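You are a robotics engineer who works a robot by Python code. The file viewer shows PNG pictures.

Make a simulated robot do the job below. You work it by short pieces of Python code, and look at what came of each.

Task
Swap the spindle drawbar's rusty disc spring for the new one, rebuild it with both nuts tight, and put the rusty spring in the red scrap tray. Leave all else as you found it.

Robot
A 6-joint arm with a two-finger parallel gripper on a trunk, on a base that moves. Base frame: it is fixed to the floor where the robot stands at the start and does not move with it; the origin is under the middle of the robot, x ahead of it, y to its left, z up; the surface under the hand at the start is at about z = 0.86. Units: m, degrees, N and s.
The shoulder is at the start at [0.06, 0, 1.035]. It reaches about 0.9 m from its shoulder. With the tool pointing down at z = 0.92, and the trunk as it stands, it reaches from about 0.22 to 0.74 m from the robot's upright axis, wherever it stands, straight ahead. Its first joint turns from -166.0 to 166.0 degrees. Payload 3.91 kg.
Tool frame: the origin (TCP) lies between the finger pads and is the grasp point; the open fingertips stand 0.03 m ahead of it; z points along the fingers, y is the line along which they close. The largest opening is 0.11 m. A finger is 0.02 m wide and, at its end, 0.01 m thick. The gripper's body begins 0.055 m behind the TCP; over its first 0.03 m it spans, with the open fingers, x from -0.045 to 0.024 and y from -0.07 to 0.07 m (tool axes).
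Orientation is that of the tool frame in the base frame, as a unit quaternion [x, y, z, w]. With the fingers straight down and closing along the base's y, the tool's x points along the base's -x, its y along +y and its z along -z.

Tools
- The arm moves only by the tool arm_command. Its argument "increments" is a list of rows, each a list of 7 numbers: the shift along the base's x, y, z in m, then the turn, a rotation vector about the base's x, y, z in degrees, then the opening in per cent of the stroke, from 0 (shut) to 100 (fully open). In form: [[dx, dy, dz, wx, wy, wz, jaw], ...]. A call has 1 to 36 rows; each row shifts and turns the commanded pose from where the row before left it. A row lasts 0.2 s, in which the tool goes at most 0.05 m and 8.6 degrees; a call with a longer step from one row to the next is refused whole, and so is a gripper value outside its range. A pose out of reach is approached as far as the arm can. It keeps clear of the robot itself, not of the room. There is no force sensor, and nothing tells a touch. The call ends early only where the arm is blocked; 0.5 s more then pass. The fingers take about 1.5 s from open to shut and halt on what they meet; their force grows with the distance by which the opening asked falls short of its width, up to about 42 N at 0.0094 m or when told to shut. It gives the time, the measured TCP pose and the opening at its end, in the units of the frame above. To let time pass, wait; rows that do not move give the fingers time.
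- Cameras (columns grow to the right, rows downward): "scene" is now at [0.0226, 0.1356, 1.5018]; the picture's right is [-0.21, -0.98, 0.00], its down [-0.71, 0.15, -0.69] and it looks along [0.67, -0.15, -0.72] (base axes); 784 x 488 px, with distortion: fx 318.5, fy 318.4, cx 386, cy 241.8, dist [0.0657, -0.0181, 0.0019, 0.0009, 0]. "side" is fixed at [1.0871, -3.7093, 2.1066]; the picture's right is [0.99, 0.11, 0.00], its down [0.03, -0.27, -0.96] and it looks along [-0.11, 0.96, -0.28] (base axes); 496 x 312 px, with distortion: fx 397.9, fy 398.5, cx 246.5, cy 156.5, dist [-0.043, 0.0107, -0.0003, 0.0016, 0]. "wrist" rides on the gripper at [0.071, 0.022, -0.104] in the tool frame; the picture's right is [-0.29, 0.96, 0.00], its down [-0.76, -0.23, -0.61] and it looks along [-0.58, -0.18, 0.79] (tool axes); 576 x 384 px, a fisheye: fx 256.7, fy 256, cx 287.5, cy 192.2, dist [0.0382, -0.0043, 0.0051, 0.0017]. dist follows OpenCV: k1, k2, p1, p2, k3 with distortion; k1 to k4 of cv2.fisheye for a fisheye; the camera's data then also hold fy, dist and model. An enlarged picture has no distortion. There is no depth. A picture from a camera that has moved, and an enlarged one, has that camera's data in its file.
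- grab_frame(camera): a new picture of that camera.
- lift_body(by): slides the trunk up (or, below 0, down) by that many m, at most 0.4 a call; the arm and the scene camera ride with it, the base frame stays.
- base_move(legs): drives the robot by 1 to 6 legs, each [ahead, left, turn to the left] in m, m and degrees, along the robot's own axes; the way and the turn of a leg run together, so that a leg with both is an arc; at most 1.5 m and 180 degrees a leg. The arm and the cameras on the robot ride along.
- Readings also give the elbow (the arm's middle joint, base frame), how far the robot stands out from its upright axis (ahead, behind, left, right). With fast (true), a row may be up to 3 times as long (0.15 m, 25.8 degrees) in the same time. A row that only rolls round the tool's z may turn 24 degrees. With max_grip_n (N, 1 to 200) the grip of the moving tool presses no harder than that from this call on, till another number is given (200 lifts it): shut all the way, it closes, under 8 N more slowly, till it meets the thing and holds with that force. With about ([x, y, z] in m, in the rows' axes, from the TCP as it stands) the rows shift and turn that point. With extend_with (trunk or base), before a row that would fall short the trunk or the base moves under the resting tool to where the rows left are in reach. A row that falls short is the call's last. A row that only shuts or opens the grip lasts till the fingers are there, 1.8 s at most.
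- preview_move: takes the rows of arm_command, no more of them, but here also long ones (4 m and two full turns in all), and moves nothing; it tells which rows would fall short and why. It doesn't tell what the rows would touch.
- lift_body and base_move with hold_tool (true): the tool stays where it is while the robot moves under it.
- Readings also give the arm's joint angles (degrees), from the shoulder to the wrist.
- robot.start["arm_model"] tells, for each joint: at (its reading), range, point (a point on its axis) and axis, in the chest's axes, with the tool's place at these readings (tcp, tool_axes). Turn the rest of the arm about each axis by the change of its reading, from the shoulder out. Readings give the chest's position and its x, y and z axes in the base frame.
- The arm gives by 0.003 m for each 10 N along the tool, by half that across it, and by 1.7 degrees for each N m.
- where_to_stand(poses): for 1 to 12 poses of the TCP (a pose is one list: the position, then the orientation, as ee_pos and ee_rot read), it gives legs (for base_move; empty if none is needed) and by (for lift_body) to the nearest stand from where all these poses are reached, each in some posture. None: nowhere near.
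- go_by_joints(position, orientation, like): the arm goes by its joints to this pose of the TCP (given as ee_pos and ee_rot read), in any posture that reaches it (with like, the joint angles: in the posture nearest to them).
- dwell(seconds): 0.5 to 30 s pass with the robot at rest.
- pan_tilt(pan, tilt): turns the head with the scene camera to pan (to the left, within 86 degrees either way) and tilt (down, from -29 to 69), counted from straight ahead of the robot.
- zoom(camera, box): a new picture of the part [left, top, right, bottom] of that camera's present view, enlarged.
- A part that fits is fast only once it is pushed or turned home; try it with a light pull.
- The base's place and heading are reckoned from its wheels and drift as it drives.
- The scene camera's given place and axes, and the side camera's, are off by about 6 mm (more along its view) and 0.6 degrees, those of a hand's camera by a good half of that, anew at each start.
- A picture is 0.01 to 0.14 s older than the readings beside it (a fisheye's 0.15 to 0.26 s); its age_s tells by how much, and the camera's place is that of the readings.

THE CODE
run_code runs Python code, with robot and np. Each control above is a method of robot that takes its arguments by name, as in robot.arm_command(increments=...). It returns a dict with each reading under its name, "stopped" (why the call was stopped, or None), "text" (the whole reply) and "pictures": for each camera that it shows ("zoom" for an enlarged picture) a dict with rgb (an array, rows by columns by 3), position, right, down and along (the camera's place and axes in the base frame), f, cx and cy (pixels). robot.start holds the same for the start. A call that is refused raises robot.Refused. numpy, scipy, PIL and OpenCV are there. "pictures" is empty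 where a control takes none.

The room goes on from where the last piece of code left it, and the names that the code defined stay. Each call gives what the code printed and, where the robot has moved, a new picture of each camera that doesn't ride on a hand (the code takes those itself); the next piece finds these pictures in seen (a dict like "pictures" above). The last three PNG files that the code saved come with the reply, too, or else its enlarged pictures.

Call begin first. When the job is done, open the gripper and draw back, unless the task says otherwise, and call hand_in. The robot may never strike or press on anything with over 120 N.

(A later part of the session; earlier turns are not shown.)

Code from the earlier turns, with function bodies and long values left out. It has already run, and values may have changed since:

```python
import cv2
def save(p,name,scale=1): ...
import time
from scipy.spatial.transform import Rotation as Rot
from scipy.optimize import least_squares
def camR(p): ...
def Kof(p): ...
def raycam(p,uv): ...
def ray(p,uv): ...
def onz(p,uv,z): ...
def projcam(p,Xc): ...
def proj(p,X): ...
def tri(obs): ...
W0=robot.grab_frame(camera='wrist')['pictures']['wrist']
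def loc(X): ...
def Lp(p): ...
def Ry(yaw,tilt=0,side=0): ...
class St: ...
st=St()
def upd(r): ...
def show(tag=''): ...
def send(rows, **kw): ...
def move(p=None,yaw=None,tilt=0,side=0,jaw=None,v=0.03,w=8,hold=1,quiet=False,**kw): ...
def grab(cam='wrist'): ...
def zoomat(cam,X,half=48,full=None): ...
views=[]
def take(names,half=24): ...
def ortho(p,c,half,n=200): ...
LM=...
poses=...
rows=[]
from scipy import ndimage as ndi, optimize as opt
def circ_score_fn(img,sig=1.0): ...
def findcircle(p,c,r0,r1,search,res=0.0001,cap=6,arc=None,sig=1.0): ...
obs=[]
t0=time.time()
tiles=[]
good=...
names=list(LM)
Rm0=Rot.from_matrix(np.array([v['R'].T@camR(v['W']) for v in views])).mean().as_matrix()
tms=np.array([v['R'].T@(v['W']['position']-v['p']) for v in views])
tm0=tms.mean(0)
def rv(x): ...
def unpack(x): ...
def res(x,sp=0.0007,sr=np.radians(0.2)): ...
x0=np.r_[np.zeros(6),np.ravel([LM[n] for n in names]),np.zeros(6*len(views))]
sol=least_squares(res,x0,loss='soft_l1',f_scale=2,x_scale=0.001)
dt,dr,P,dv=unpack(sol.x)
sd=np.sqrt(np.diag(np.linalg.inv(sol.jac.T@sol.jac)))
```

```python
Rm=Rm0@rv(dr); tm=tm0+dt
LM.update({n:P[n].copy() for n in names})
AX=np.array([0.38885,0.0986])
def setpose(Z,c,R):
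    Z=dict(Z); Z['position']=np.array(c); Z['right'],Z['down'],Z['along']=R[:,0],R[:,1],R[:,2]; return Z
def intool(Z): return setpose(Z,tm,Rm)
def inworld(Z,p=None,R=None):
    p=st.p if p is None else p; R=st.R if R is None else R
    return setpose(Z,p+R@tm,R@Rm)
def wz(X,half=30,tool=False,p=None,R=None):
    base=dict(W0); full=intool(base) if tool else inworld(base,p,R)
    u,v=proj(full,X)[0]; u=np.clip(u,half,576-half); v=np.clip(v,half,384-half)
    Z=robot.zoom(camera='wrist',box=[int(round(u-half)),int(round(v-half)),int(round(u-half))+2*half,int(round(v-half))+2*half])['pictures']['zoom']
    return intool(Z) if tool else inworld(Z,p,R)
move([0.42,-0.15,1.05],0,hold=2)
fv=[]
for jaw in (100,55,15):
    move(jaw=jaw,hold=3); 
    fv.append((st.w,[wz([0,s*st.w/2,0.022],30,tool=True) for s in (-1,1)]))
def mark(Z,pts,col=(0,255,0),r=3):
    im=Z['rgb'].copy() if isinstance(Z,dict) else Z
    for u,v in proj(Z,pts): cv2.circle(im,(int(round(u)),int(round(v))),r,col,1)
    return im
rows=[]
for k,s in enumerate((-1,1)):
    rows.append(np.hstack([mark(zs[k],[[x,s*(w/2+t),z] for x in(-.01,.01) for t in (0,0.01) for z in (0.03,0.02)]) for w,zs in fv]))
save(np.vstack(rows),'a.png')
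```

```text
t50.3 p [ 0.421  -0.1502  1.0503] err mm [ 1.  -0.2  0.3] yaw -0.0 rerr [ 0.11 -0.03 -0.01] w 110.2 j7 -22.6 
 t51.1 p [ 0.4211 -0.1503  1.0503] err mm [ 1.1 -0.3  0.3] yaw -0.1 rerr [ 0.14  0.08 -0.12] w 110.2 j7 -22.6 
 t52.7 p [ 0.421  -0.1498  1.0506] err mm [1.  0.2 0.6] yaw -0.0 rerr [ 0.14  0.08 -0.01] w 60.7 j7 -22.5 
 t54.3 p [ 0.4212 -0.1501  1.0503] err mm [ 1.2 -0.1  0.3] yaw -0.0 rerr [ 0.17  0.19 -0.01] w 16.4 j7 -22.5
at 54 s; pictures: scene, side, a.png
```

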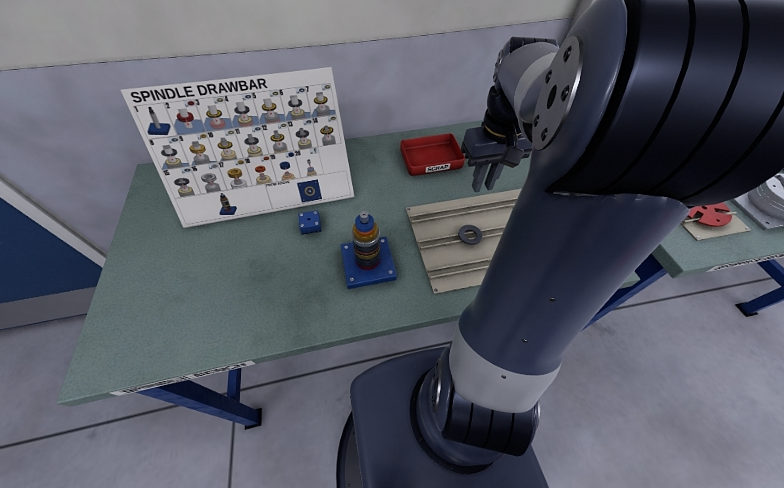

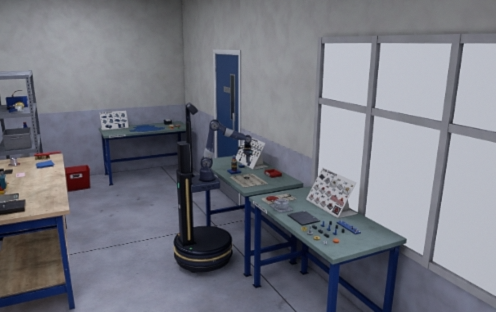

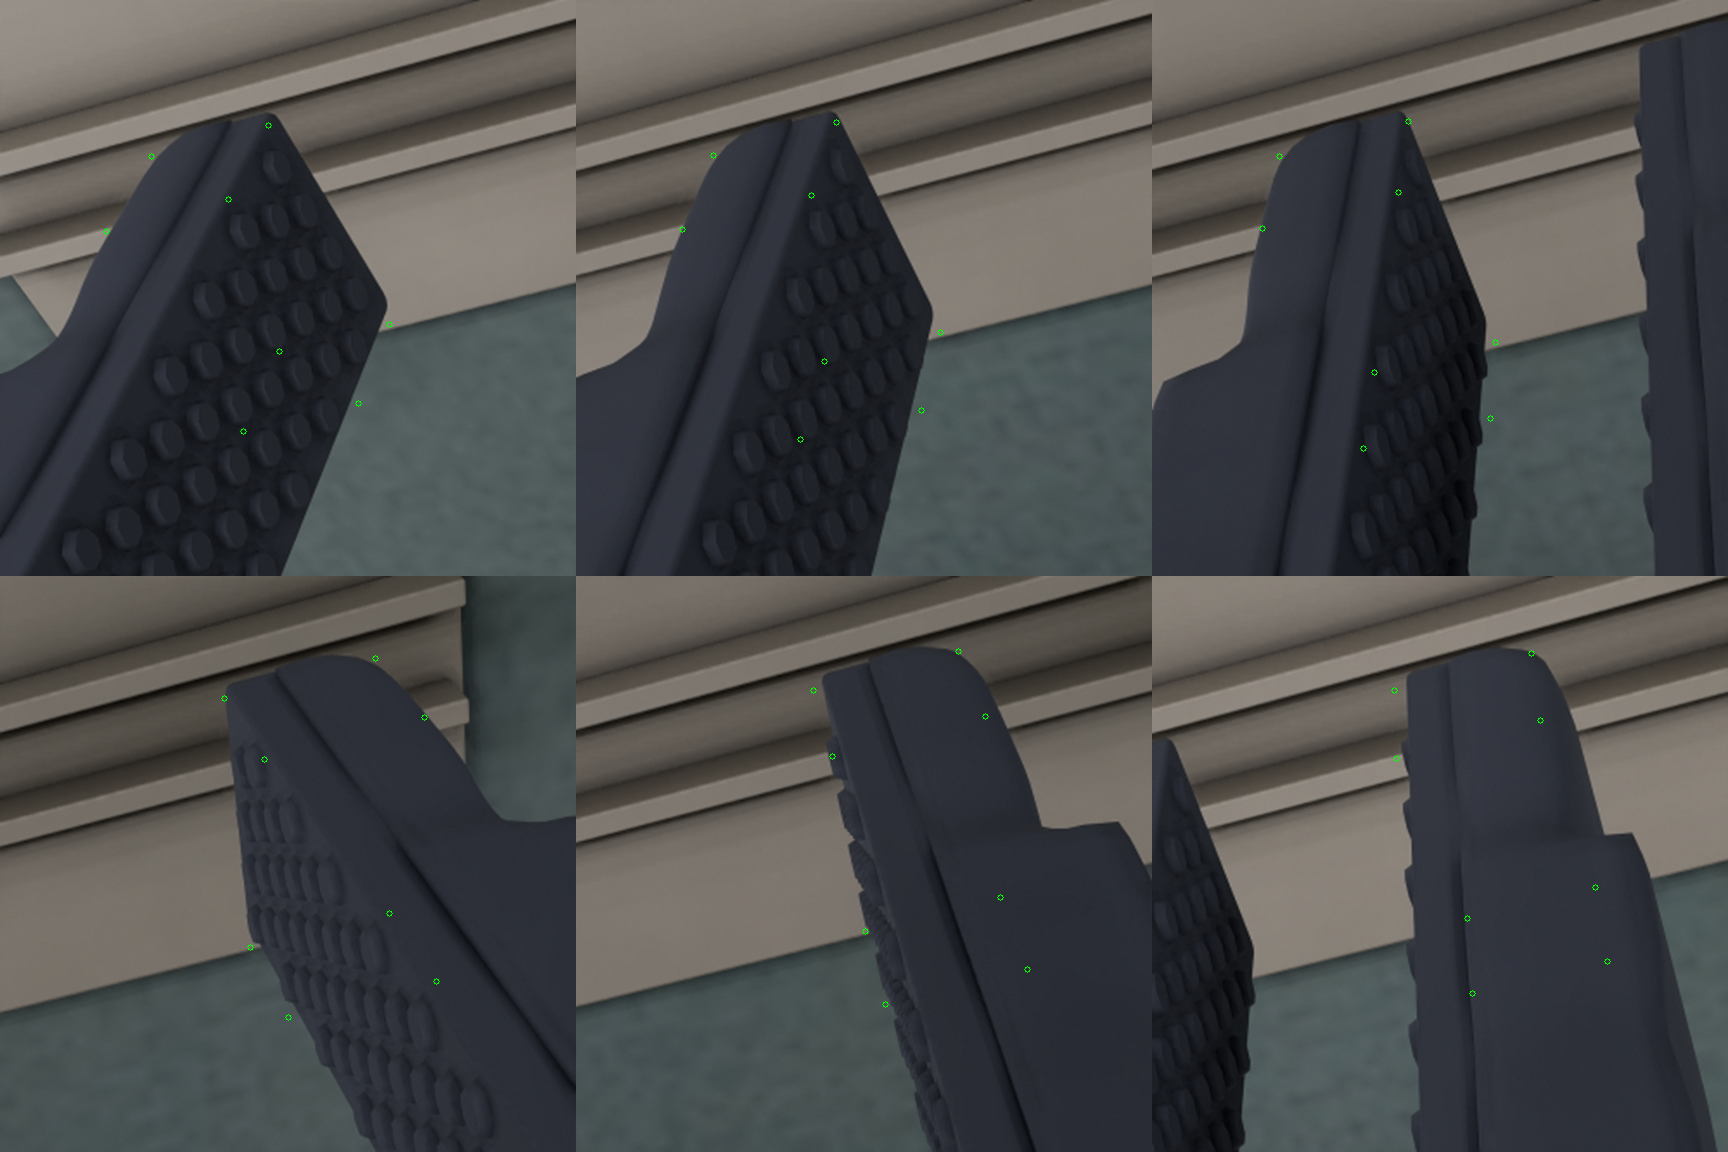

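```python
def trif(k,s,uvs):
    ob=[]
    for (w,zs),uv in zip(fv,uvs):
        Z=dict(zs[k]); Z['position']=Z['position']-np.array([0,s*w/2,0]); ob.append((Z,uv))
    X=tri(ob); return X*1e3,[np.round(proj(Z,X)[0]-uv,1) for Z,uv in ob]
print(trif(0,-1,[(271,110),(257,109),(250,109)]))
print(trif(0,-1,[(389,305),(358,313),(335,322)]))
print(trif(0,-1,[(231,121),(216,119),(209,119)]))
print(trif(1,1,[(224,111),(246,99),(255,99)]))
print(trif(1,1,[(276,95),(293,85),(298,85)]))
print([w for w,_ in fv], tm)
```

```text
(array([ 9.6571, -0.8763, 32.9868]), [array([-0.3,  0.4]), array([ 0.7, -0.4]), array([-0.4, -0.1])])
(array([-9.937 , -0.7945, 32.8865]), [array([-0.7, -0.6]), array([ 1. , -0.2]), array([-0.3,  0.8])])
(array([10.1181, -3.8298, 32.1366]), [array([-0.6, -0.3]), array([ 1., -0.]), array([-0.4,  0.3])])
(array([ 9.2129,  0.8249, 33.4482]), [array([ 0.7, -0.8]), array([-1.4,  1.3]), array([ 0.7, -0.5])])
(array([ 9.7912,  4.1609, 32.5358]), [array([ 0.5, -0.7]), array([-1.1,  0.6]), array([0.6, 0.1])])
[0.1102, 0.0607, 0.0164] [ 0.0775  0.0264 -0.1082]
at 54 s; pictures: none, as the robot has not moved
```

```python
tm=tm+np.array([0,0,-0.003])
for n in LM: LM[n]=np.array(LM[n])+[0,0,0.003]
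def findscrew(Z,c,half=0.012,n=200):
    img=ortho(Z,c,half,n).astype(np.float32); s=2*half/n
    ratio=ndi.gaussian_filter(img[...,0],0.8)/(ndi.gaussian_filter(img[...,2],0.8)+1)
    blue=np.median(img.reshape(-1,3),0)
    f=ndi.gaussian_filter(img[...,0],0.8)
    m=ndi.binary_fill_holes(ratio>0.62); m=ndi.binary_opening(m,iterations=3)
    lab,k=ndi.label(m); best=None
    for i in range(1,k+1):
        yy,xx=np.nonzero(lab==i); r=np.sqrt(len(xx)/np.pi)*s
        if not 0.0033<r<0.0045: continue
        if xx.min()==0 or yy.min()==0 or xx.max()==n-1 or yy.max()==n-1: continue
        ev=np.linalg.eigvalsh(np.cov(xx,yy)); 
        if ev[1]/ev[0]>1.35: continue
        d=np.hypot(xx.mean()-n/2,yy.mean()-n/2)
        if best is None or d<best[0]: best=(d,xx.mean(),yy.mean(),r)
    if best is None: return None
    m_=(n-1)/2; return np.array([c[0]-(best[2]-m_)*s,c[1]-(best[1]-m_)*s,c[2]])
def visible(X,p=None,R=None):
    u,v=proj(inworld(W0,p,R),X)[0]
    return 25<u<551 and 8<v<250 and np.hypot(u-288,v-192)<270
def localize(lms=('pNL','pNR','pFL','pFR'),extra=(),sp=0.0008,sr=0.15,quiet=False):
    ob=list(extra)
    for n in lms:
        if not visible(LM[n]): continue
        Z=wz(LM[n],30)
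        if n[0]=='m':
            C,r_,s_,_=findcircle(Z,LM[n],0.0036,0.004,0.004,res=0.0002)
            if s_<0.55: C=None
        else: C=findscrew(Z,LM[n])
        if C is not None: ob.append((LM[n],raycam(Z,proj(Z,C))[0],0.00008 if n[0]!='m' else 0.0003))
    def f(q):
        R=rv(q[3:])@st.R; c=st.p+q[:3]+R@tm; Rc=R@Rm; out=[]
        for X,d,sg in ob:
            e=(X-c)@Rc; L_=np.linalg.norm(e); out+=list((e/L_-d)*L_/sg)
        return np.r_[out,q[:3]/sp,q[3:]/np.radians(sr)]
    s=least_squares(f,np.zeros(6),x_scale=0.001,loss='soft_l1',f_scale=2); q=s.x
    st.tp=st.p+q[:3]; st.tR=rv(q[3:])@st.R
    st.tip=st.tp+st.tR@[0,0,0.03]
    sd=np.sqrt(np.diag(np.linalg.inv(s.jac.T@s.jac)))
    rms=np.sqrt(np.mean(s.fun[:-6]**2)) if ob else 0
    if not quiet: print('  loc n=%d rms %.1f'%(len(ob),rms),'true',np.round(st.tp*1e3,2),'tip-AX',np.round((st.tip[:2]-AX)*1e3,2),'true-cmd',np.round((st.tp-st.cp)*1e3,2),'tilt',np.round(np.degrees(st.tR[:2,2]),2),'sd',np.round(sd[:3]*1e3,2))
    st.nl=len(ob)
    return st.tp,st.tR
def tz(X,half=30):
    return wz(X,half,p=st.tp,R=st.tR)
move([0.40,-0.06,1.05],90,jaw=100)
move([0.389,-0.01,1.0],90,30,hold=3)
localize()
Zs=tz([*AX,0.975],70); Zs2=tz([*AX,1.0],42); Zs3=tz([*AX,0.955],42)
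def elev(Z,c,halfw,z0,z1,res=0.0001,off=0.0):
    # picture on the vertical plane through c, facing the camera (moved toward the camera by off)
    d=np.array(Z['position'][:2])-c[:2]; d/=np.linalg.norm(d); e=np.array([-d[1],d[0]])
    a=np.arange(-halfw,halfw,res); z=np.arange(z1,z0,-res); A,B=np.meshgrid(a,z)
    X=np.c_[c[0]+A.ravel()*e[0]+off*d[0],c[1]+A.ravel()*e[1]+off*d[1],B.ravel()]
    uv=proj(Z,X).astype(np.float32)
    return cv2.remap(Z['rgb'],uv[:,0].reshape(A.shape),uv[:,1].reshape(A.shape),cv2.INTER_CUBIC),a,z
im,a,z=elev(Zs,AX,0.04,0.90,1.045,0.00012)
save(im,'a.png'); save(grab(),'b.png',2)
```

```text
t57.1 p [ 0.4007 -0.0599  1.0512] err mm [0.7 0.1 1.2] yaw 90.1 rerr [0.   0.   0.15] w 110.1 j7 -100.2 
 t58.6 p [ 0.3893 -0.009   1.002 ] err mm [0.3 1.  2. ] yaw 90.1 rerr [-0.09  0.29  0.31] w 110.1 j7 -122.9 
  loc n=4 rms 0.3 true [ 389.32   -9.62 1001.27] tip-AX [  0.34 -93.26] true-cmd [0.32 0.38 1.27] tilt [-0.25 28.58] sd [0.22 0.19 0.25]
at 59 s; pictures: scene, side, a.png, b.png
```

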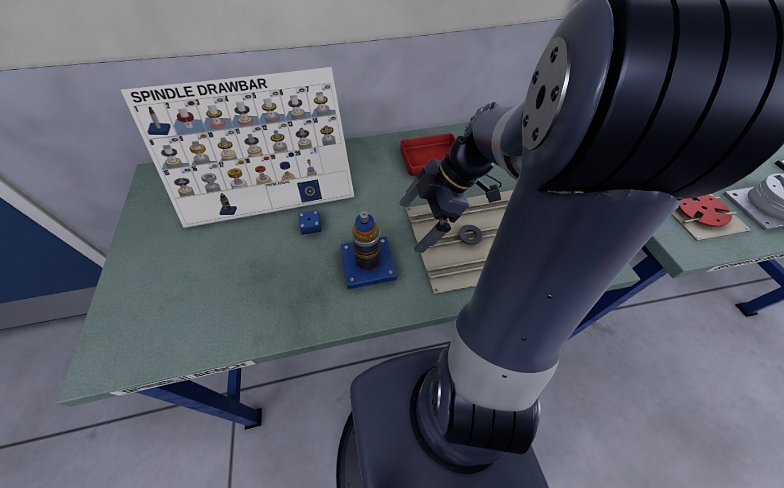

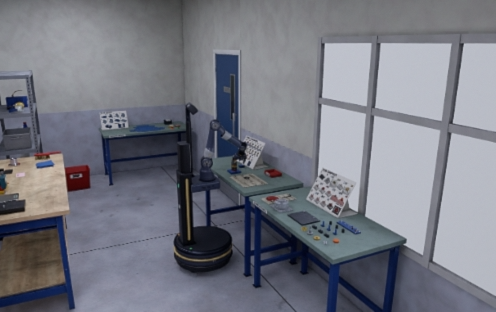

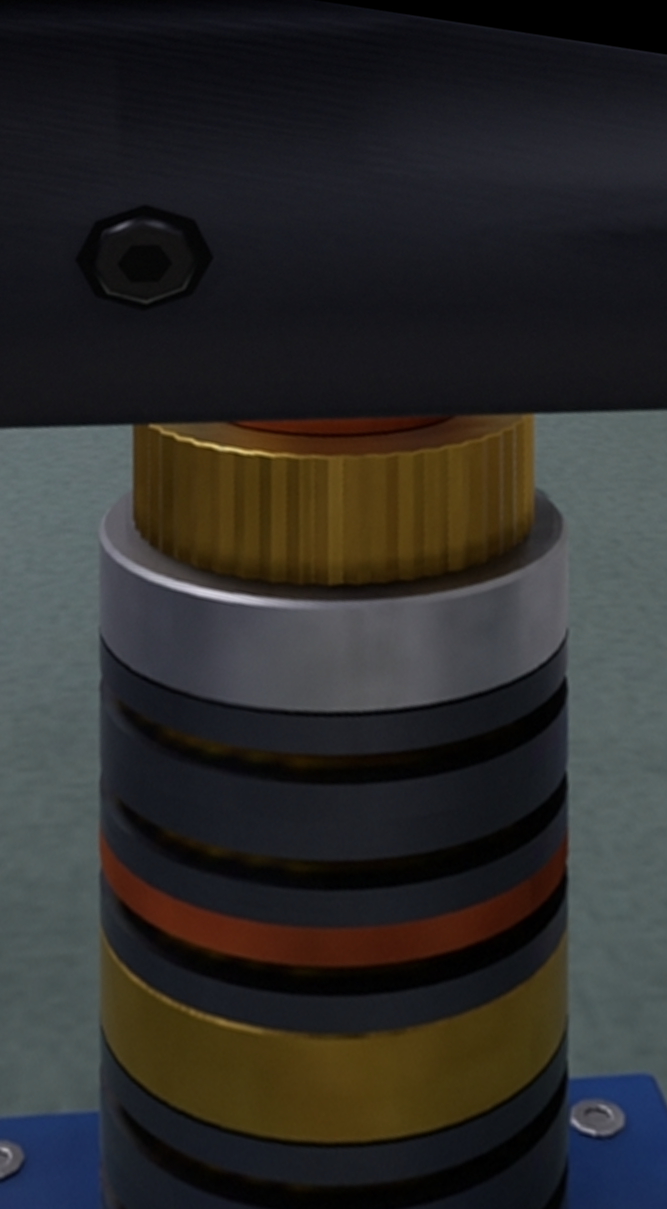

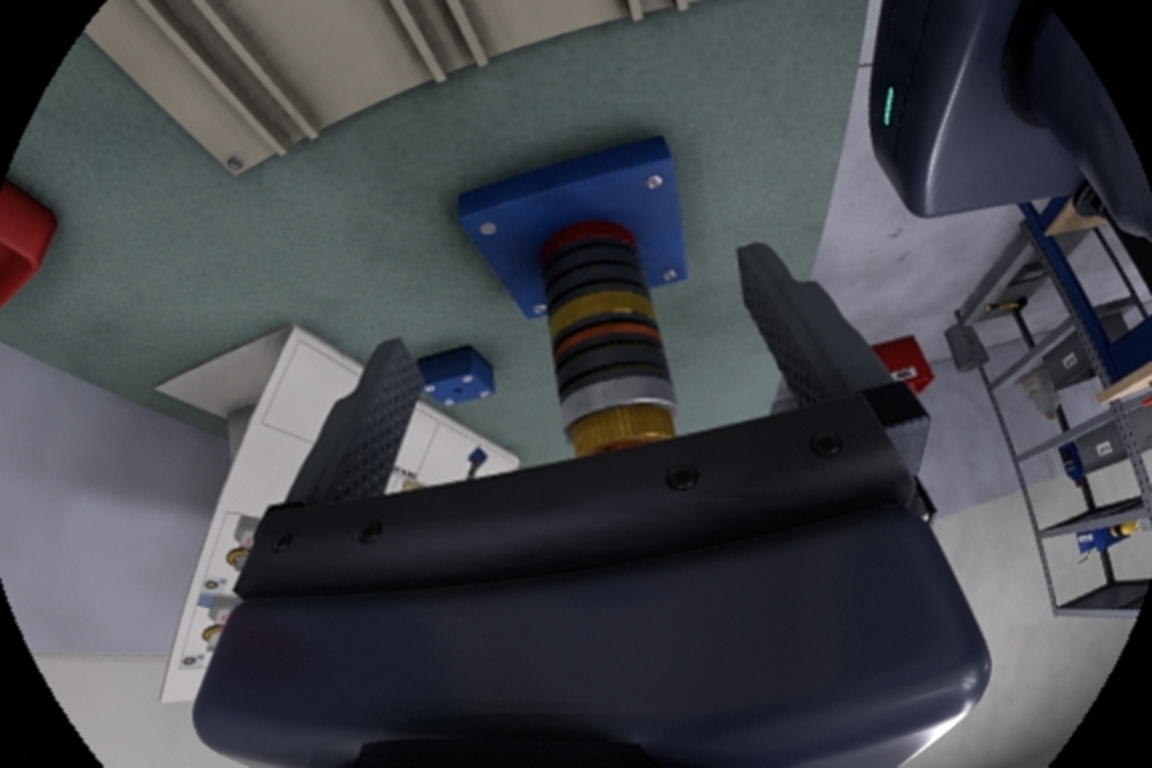

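```python
move([0.389,-0.01,1.055],90,30,hold=3); localize()
Zt=tz([*AX,1.01],42)
def scale_img(Z,r,z0,z1,res=0.00008,halfw=0.032,c=None):
    c=AX if c is None else c
    im,a,z=elev(Z,c,halfw,z0,z1,res,off=r); im=np.clip(im.astype(float)*1.5,0,255).astype(np.uint8)
    m=len(a)//2
    for zz in range(int(np.ceil(z0*1e3)),int(z1*1e3)+1):
        y=int(round((z1-zz/1e3)/res)); L_=24 if zz%5==0 else 10
        cv2.line(im,(m,y),(m+L_,y),(0,255,0),1)
        if zz%5==0: cv2.putText(im,str(zz),(m+28,y+5),0,0.5,(0,255,0))
    return im
save(scale_img(Zs3,0.028,0.925,1.0),'a.png')
im,a,z=elev(Zt,AX,0.032,0.97,1.05,0.00008); save(im,'b.png')
```

```text
t59.7 p [ 0.3875 -0.0114  1.0555] err mm [-1.5 -1.4  0.5] yaw 90.0 rerr [-0.17  0.28  0.15] w 110.1 j7 -118.0 
  loc n=3 rms 0.2 true [ 387.6   -10.4  1055.32] tip-AX [ -1.34 -94.08] true-cmd [-1.4  -0.4   0.32] tilt [-0.18 28.49] sd [0.37 0.27 0.32]
at 60 s; pictures: scene, side, a.png, b.png
```

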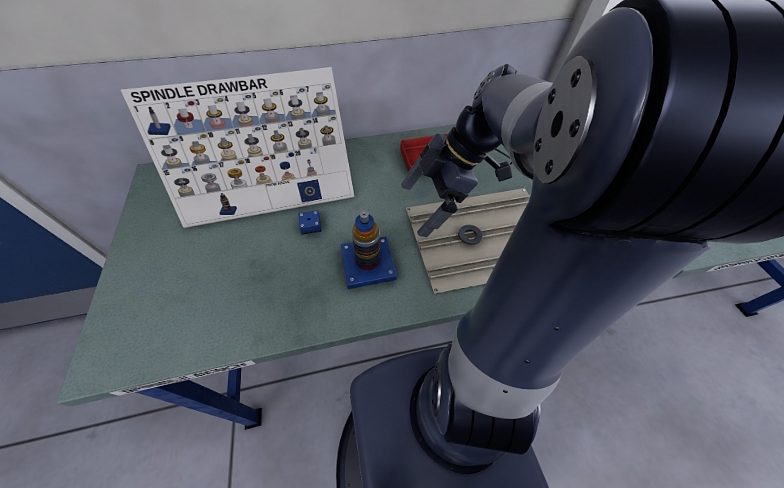

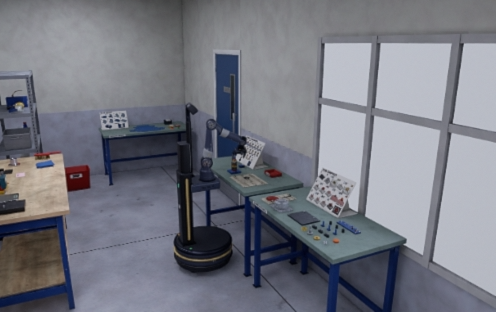

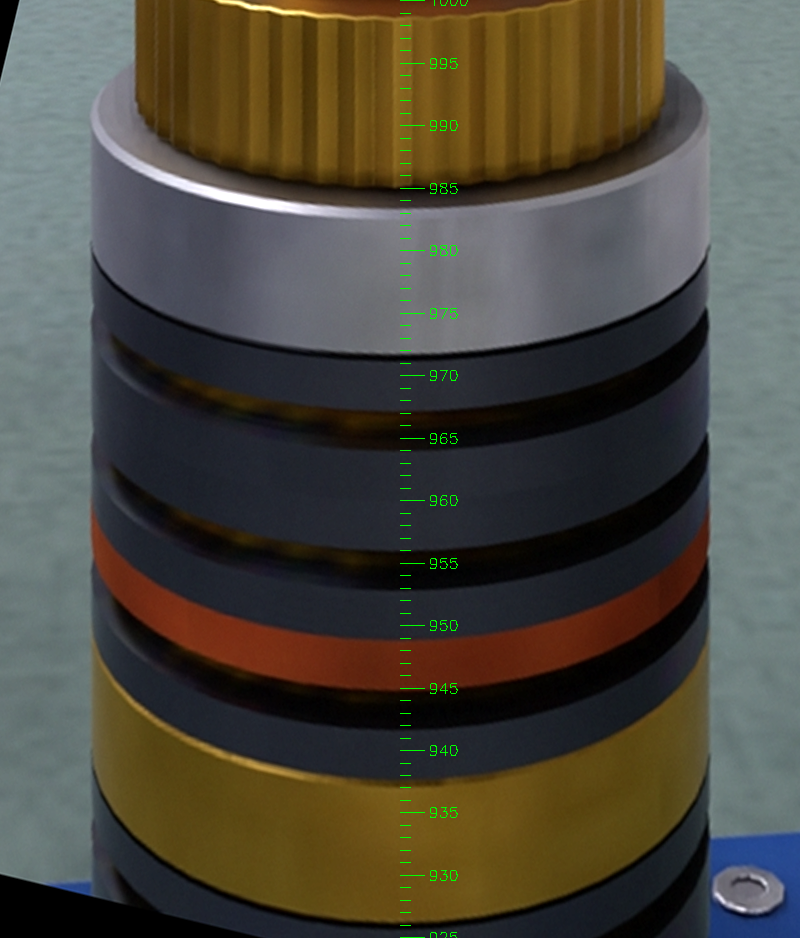

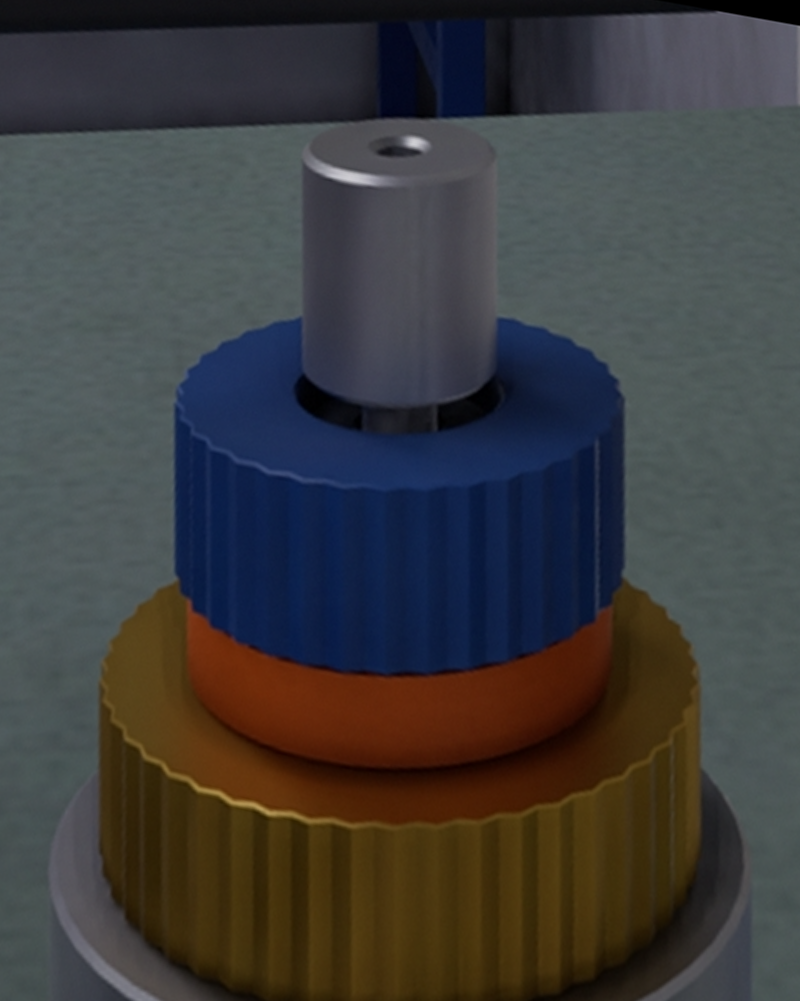

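```python
ims=[scale_img(Zt,r,0.98,1.045,0.00008,0.012) for r in (0.024,0.017,0.018,0.00775)]
save(np.hstack(ims),'a.png')
move([0.389,-0.01,1.10],90,0)
move([0.42,0.05,1.12],0,0)
hv=[]
HB=np.array([0.535,0.218,0.89])
for p,y in [([0.46,0.21,1.10],0),([0.52,0.22,1.0],0),([0.52,0.22,1.0],50)]:
    move(p,y,hold=3); localize(); hv.append((st.p.copy(),st.R.copy(),tz(HB,36)))
save(np.hstack([ortho(Z,HB,0.035,500) for _,_,Z in hv]),'b.png')
```

```text
t60.9 p [ 0.3885 -0.0112  1.0996] err mm [-0.5 -1.2 -0.4] yaw 89.9 rerr [-0.31  0.09 -0.11] w 110.1 j7 -92.0 
 t63.8 p [0.4214 0.0499 1.1196] err mm [ 1.4 -0.1 -0.4] yaw -0.3 rerr [ 0.13  0.44 -0.27] w 110.1 j7 7.9 
 t66.3 p [0.463  0.2082 1.1005] err mm [ 3.  -1.8  0.5] yaw -0.1 rerr [ 0.13  0.44 -0.12] w 110.1 j7 27.2 
  loc n=3 rms 0.2 true [ 462.83  208.64 1100.17] tip-AX [ 73.74 110.11] true-cmd [ 2.83 -1.36  0.17] tilt [-0.46  0.15] sd [0.46 0.38 0.41]
 t67.8 p [0.5231 0.2159 1.0006] err mm [ 3.1 -4.1  0.6] yaw -0.1 rerr [ 0.01  0.47 -0.12] w 110.1 j7 24.9 
  loc n=2 rms 0.1 true [ 523.29  216.16 1000.89] tip-AX [134.19 117.55] true-cmd [ 3.29 -3.84  0.89] tilt [-0.47 -0.02] sd [0.32 0.26 0.58]
 t69.9 p [0.521  0.2179 1.0002] err mm [ 1.  -2.1  0.2] yaw 50.1 rerr [-0.15  0.21  0.11] w 110.1 j7 -24.9 
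  loc n=0 rms 0.0 true [ 521.04  217.92 1000.2 ] tip-AX [132.08 119.24] true-cmd [ 1.04 -2.08  0.2 ] tilt [-0.21 -0.15] sd [0.8 0.8 0.8]
at 70 s; pictures: scene, side, a.png, b.png
```

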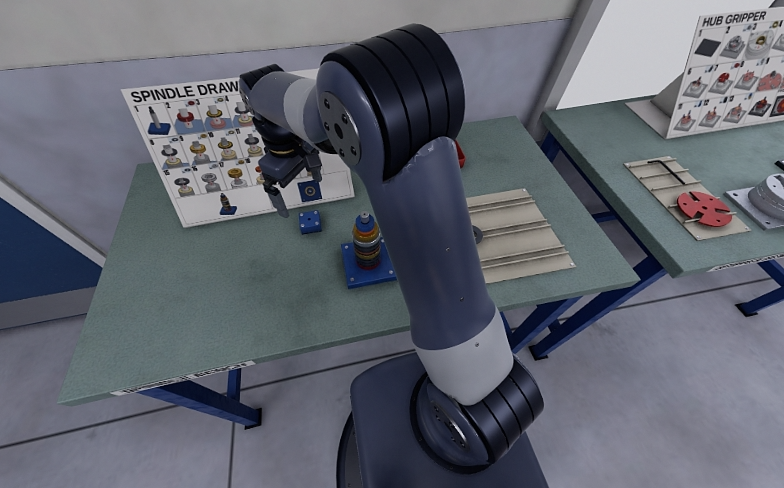

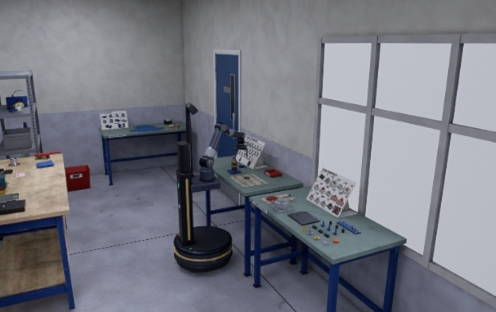

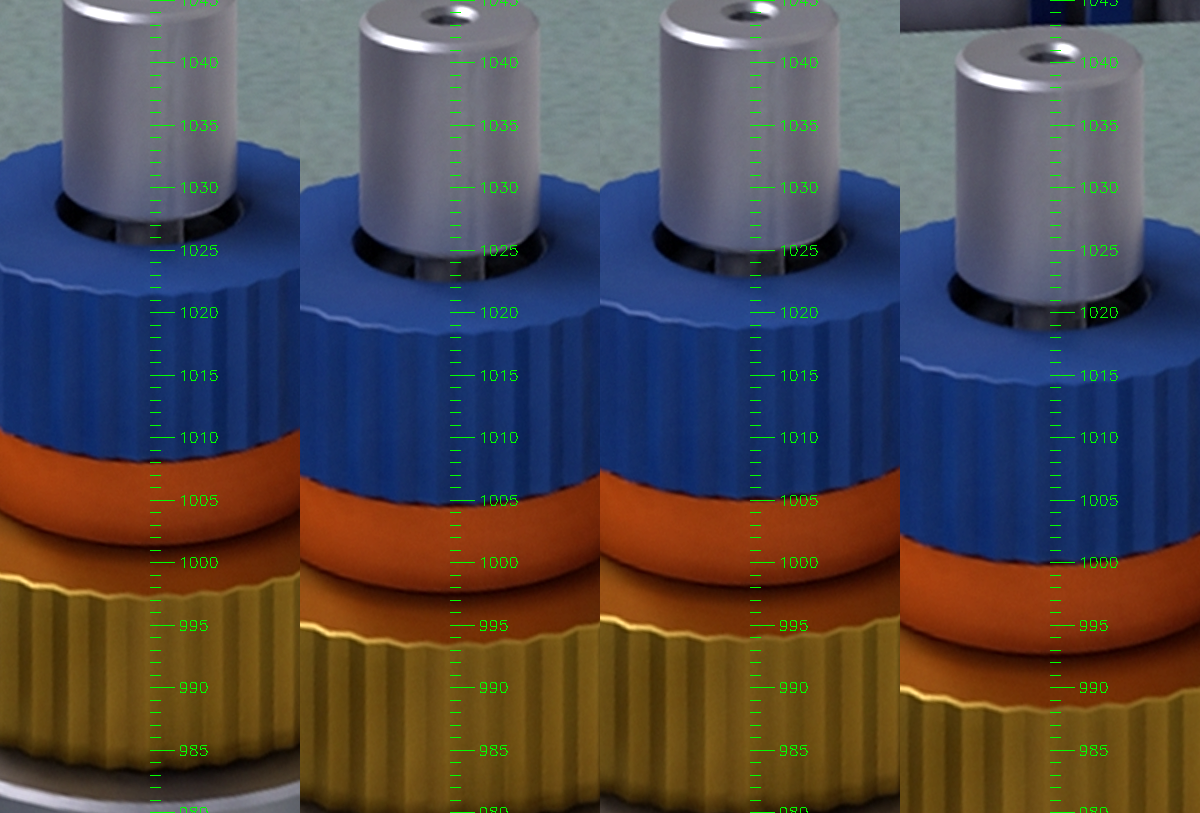

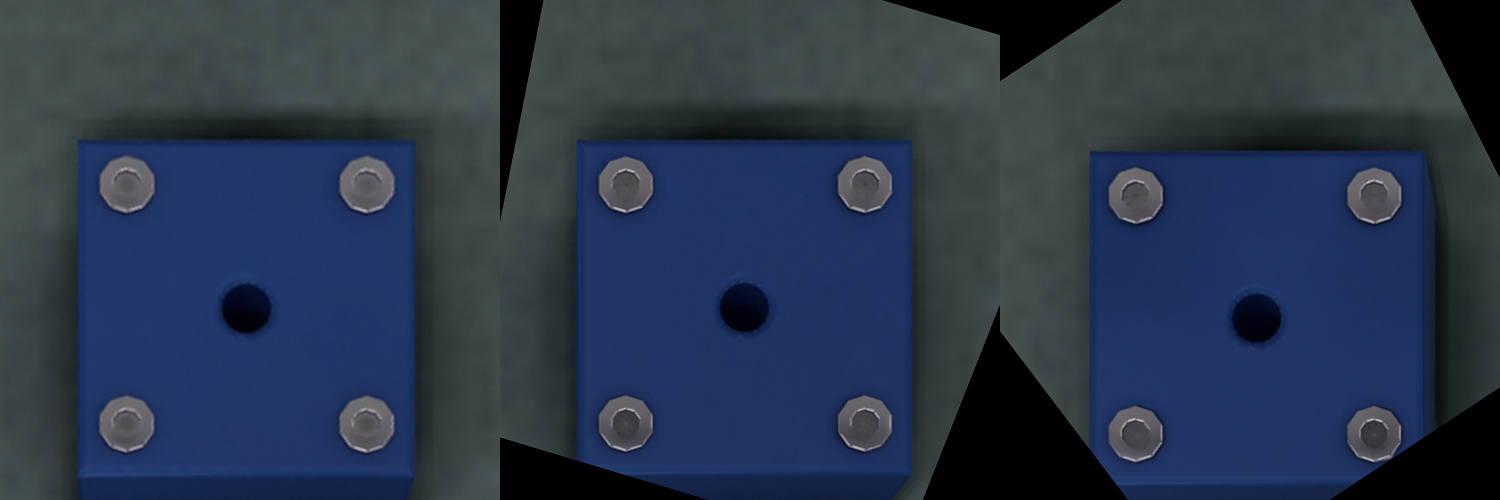

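```python
move([0.51,0.20,1.10],60)
move([0.48,0.08,1.09],90,hold=3); localize(); hv.append((st.p.copy(),st.R.copy(),tz(HB,36)))
hs={'hFL':[0.544,0.2352],'hFR':[0.544,0.2016],'hNL':[0.5106,0.2352],'hNR':[0.5106,0.2016]}
for n,xy in hs.items():
    ob=[]
    for k in (0,1,3):
        Z=hv[k][2]; C=findscrew(Z,[*xy,0.89])
        if C is not None: ob.append((Z,proj(Z,C)[0]))
    LM[n]=tri(ob); print(n,len(ob),LM[n],[np.round((onz(Z,uv,LM[n][2])-LM[n])[:2]*1e3,2) for Z,uv in ob])
HB=np.mean([LM[n] for n in hs],0); print(HB)
mv=[]
for p,y in [([0.36,-0.10,1.09],0),([0.40,-0.13,0.98],0),([0.40,-0.12,0.98],90),([0.40,-0.12,0.98],-60)]:
    move(p,y,hold=3); localize(('pNL','pNR','pFL','pFR','mNL','mNR','mFL','mFR')); mv.append(tz([0.41,-0.145,0.875],45))
save(np.hstack([ortho(Z,[0.41,-0.145,0.875],0.05,450) for Z in mv]),'a.png')
```

```text
t71.1 p [0.5109 0.1985 1.1002] err mm [ 0.9 -1.5  0.2] yaw 59.9 rerr [-0.14  0.08 -0.08] w 110.1 j7 -36.1 
 t72.8 p [0.4775 0.0783 1.0902] err mm [-2.5 -1.7  0.2] yaw 89.9 rerr [-0.27  0.24 -0.11] w 110.1 j7 -79.5 
  loc n=3 rms 0.2 true [ 478.34   77.41 1090.38] tip-AX [ 89.44 -21.35] true-cmd [-1.66 -2.59  0.38] tilt [-0.1  -0.32] sd [0.48 0.44 0.33]
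hFL 3 [0.5458 0.2352 0.8866] [array([ 0.05, -0.04]), array([-0.2 ,  0.02]), array([0.14, 0.06])]
hFR 3 [0.5457 0.2013 0.8867] [array([ 0.  , -0.03]), array([-0.16,  0.02]), array([0.15, 0.06])]
hNL 3 [0.5119 0.2353 0.8866] [array([ 0.07, -0.01]), array([-0.19,  0.01]), array([0.12, 0.03])]
hNR 3 [0.5118 0.2013 0.8867] [array([ 0.03, -0.01]), array([-0.17,  0.  ]), array([0.13, 0.03])]
[0.5288 0.2183 0.8866]
 t76.4 p [ 0.3621 -0.1015  1.0909] err mm [ 2.1 -1.5  0.9] yaw -0.0 rerr [-0.05  0.25 -0.01] w 110.1 j7 -18.6 
  loc n=6 rms 0.8 true [ 362.2  -100.41 1091.64] tip-AX [ -26.79 -198.92] true-cmd [ 2.2  -0.41  1.64] tilt [-0.27  0.16] sd [0.35 0.3  0.21]
 t78.1 p [ 0.4025 -0.1291  0.9803] err mm [2.5 0.9 0.3] yaw -0.0 rerr [ 0.06  0.22 -0.01] w 110.1 j7 -20.8 
  loc n=3 rms 0.1 true [ 402.69 -128.61  979.82] tip-AX [  13.72 -227.15] true-cmd [ 2.69  1.39 -0.18] tilt [-0.23  0.11] sd [0.24 0.31 0.2 ]
 t81.3 p [ 0.4022 -0.1222  0.981 ] err mm [ 2.2 -2.2  1. ] yaw 90.2 rerr [-0.06  0.1   0.25] w 110.1 j7 -109.8 
  loc n=1 rms 0.2 true [ 402.   -122.6   980.55] tip-AX [  13.07 -221.26] true-cmd [ 2.   -2.6   0.55] tilt [-0.15 -0.11] sd [0.57 0.6  0.69]
 t85.8 p [ 0.4027 -0.1224  0.9805] err mm [ 2.7 -2.4  0.5] yaw -59.8 rerr [0.   0.16 0.17] w 110.1 j7 40.3 
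  loc n=1 rms 0.1 true [ 402.37 -122.09  980.32] tip-AX [  13.42 -220.69] true-cmd [ 2.37 -2.09  0.32] tilt [-0.2   0.01] sd [0.59 0.45 0.73]
at 86 s; pictures: scene, side, a.png
```

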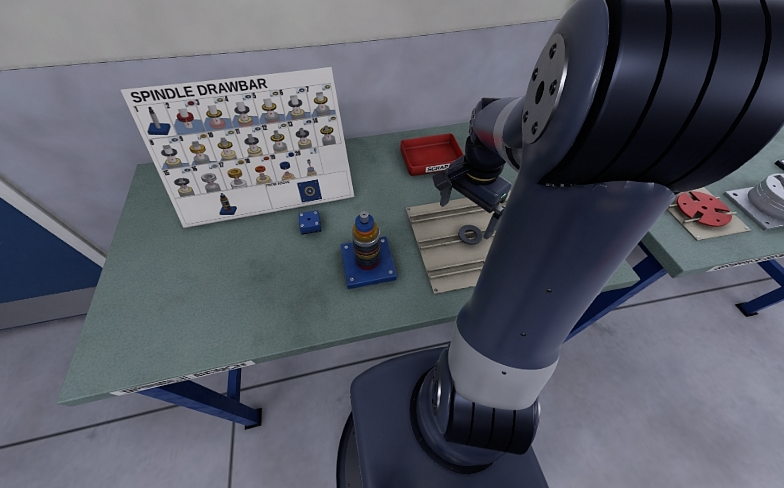

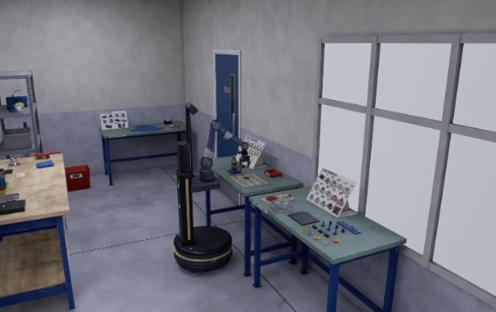

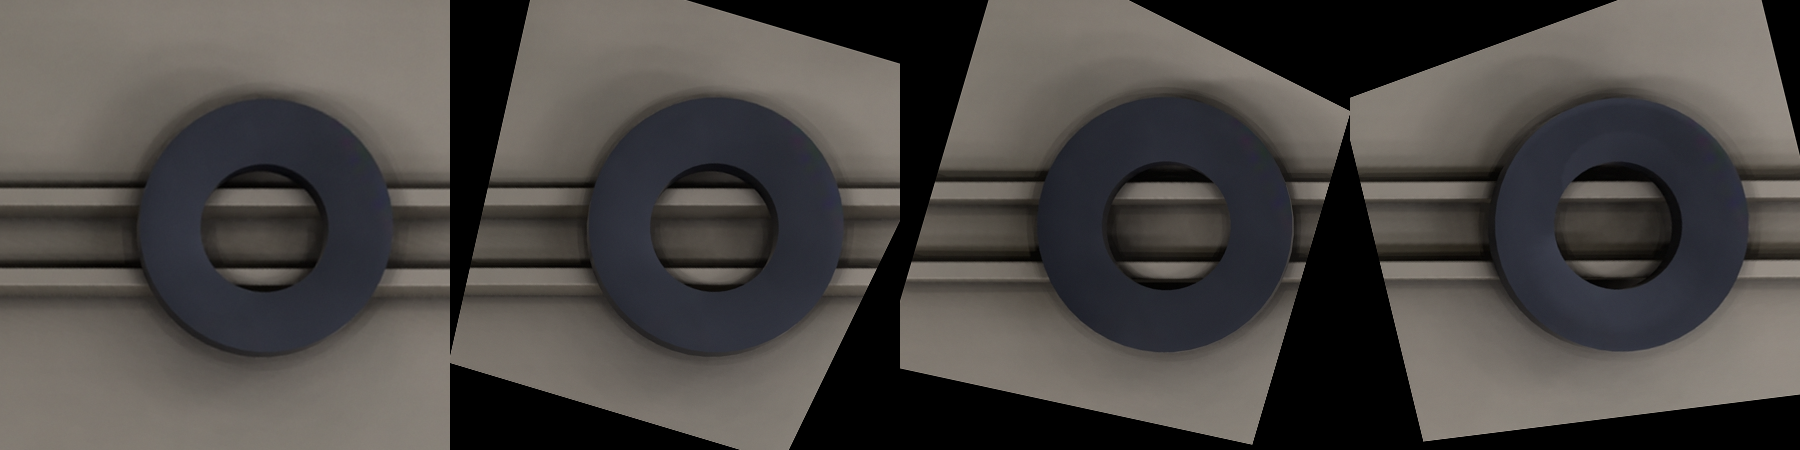

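```python
ALL=('pNL','pNR','pFL','pFR','mNL','mNR','mFL','mFR')
move([0.41,-0.22,0.99],90)
move([0.41,-0.245,0.94],90,30,hold=3); localize(ALL)
Zn=tz([0.41,-0.1545,0.875],42)
for Z in mv:
    C,r_,s_,d=findcircle(Z,[0.41,-0.1545,0.8765],0.0275,0.0287,0.0015,res=0.00015); print(C,r_,s_)
NS=np.array([0.41,-0.1545])
save(scale_img(Zn,0.028,0.855,0.905,0.00008,0.04,c=NS),'a.png')
save(grab(),'b.png',2)
```

```text
t90.1 p [ 0.4123 -0.221   0.9911] err mm [ 2.3 -1.   1.1] yaw 90.0 rerr [-0.11  0.2   0.05] w 110.1 j7 -122.1 
 t92.4 p [ 0.4131 -0.2455  0.9416] err mm [ 3.1 -0.5  1.6] yaw 89.6 rerr [-0.06  0.19 -0.3 ] w 110.1 j7 -141.9 
  loc n=1 rms 0.1 true [ 413.1  -245.64  941.25] tip-AX [  24.24 -329.29] true-cmd [ 3.1  -0.64  1.25] tilt [-0.03 28.55] sd [0.58 0.75 0.59]
[ 0.4094 -0.1538  0.8765] 0.028012438405339138 0.5312344020718266
[ 0.4095 -0.1538  0.8765] 0.02811425730277098 0.5530516015196072
[ 0.4098 -0.1541  0.8765] 0.028146012474897567 0.6248561016090949
[ 0.4099 -0.1546  0.8765] 0.027990342755727763 0.6555458462530483
at 92 s; pictures: scene, side, a.png, b.png
```

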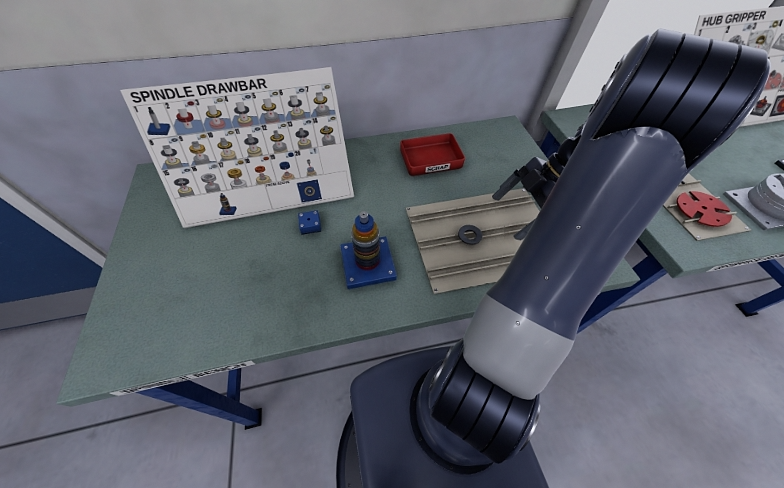

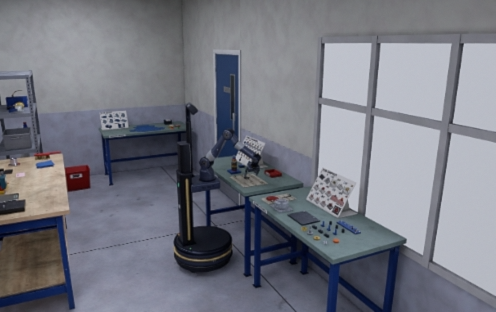

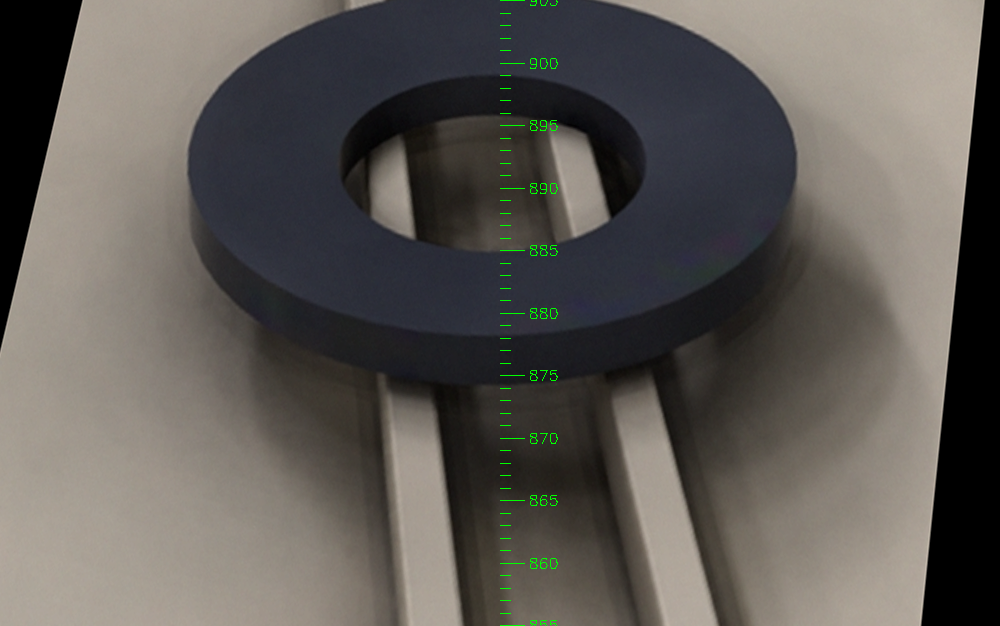

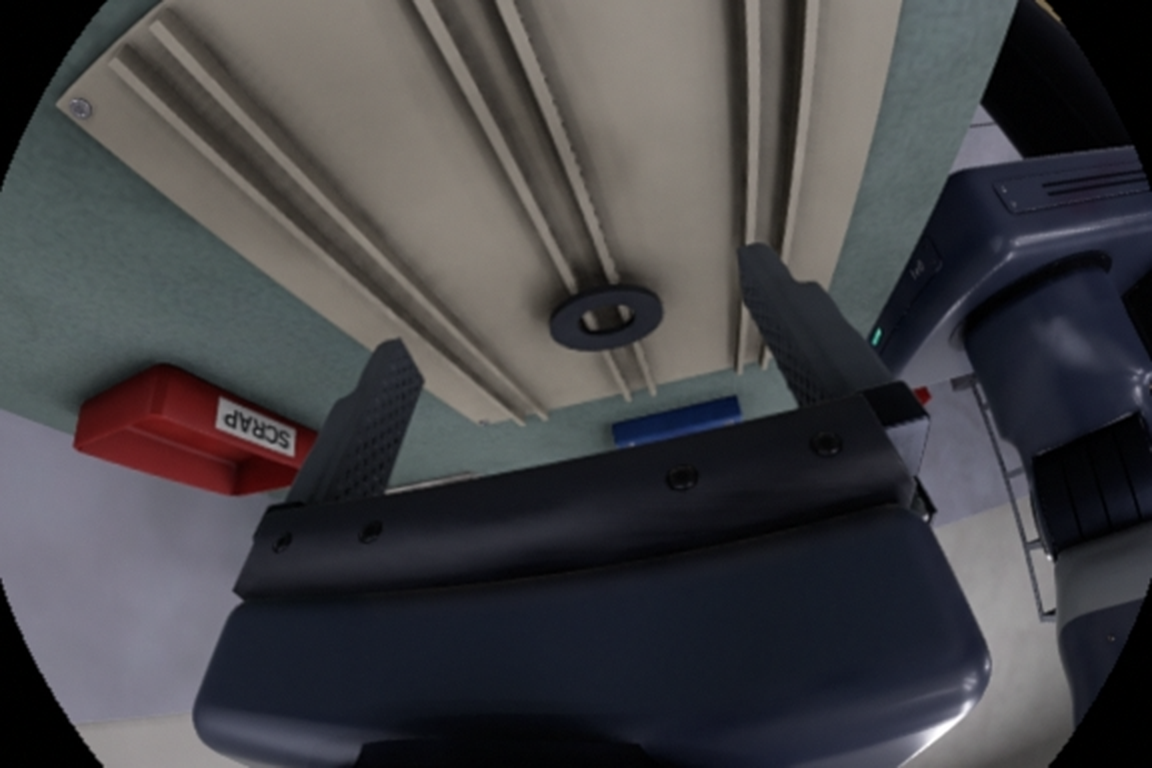

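```python
move([0.45,-0.2,1.02],90,0)
tv=[]
for p,y in [([0.56,-0.16,1.04],0),([0.66,-0.15,1.0],0)]:
    move(p,y,hold=3); localize(ALL); tv.append(tz([0.71,-0.15,0.88],100))
save(np.hstack([ortho(Z,[0.71,-0.15,0.895],0.1,700) for Z in tv]),'a.png')
save(grab(),'b.png',2); print(st.r['text'])
```

```text
t93.7 p [ 0.4515 -0.2027  1.0227] err mm [ 1.5 -2.7  2.7] yaw 89.8 rerr [-0.32  0.34 -0.21] w 110.1 j7 -117.0 
 t97.1 p [ 0.5631 -0.1609  1.0413] err mm [ 3.1 -0.9  1.3] yaw -0.1 rerr [ 0.09  0.33 -0.12] w 110.1 j7 -17.8 
  loc n=2 rms 0.1 true [ 563.38 -160.92 1041.22] tip-AX [ 174.38 -259.47] true-cmd [ 3.38 -0.92  1.22] tilt [-0.3  0.1] sd [0.44 0.52 0.42]
 t99.2 p [ 0.6644 -0.1514  1.0007] err mm [ 4.4 -1.4  0.7] yaw -0.1 rerr [ 0.09  0.33 -0.12] w 110.1 j7 -14.1 
  loc n=1 rms 0.2 true [ 664.8  -150.88 1000.12] tip-AX [ 275.82 -249.37] true-cmd [ 4.8  -0.88  0.12] tilt [-0.25  0.21] sd [0.58 0.73 0.76]
t: 99.2
ee_pos: [0.8928, 0.0357, 1.0007]
ee_rot: [-0.272, 0.962, 0.0, -0.003]
width: 0.1101
joint angles: [14.2, 57.0, 0.0, 36.8, 0.1, 86.4, -14.1]
elbow: [0.574, -0.0646, 1.2568]
joints allow a turn about the tool's z of: [180.0, -150.0]
trunk travel left (down, up): [-0.475, 0.115]
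robot x, y, heading: [0.248, -0.1846, 31.7]
stands out: [0.712, 0.296, 0.296, 0.296]
chest position: [0.25, -0.1837, 1.0344]
chest axes: [[0.8503, 0.5262, -0.0012], [-0.5262, 0.8503, 0.0], [0.001, 0.0007, 1.0]]
head pan, tilt: [-12.0, 54.9]
at 99 s; pictures: scene, side, a.png, b.png
```

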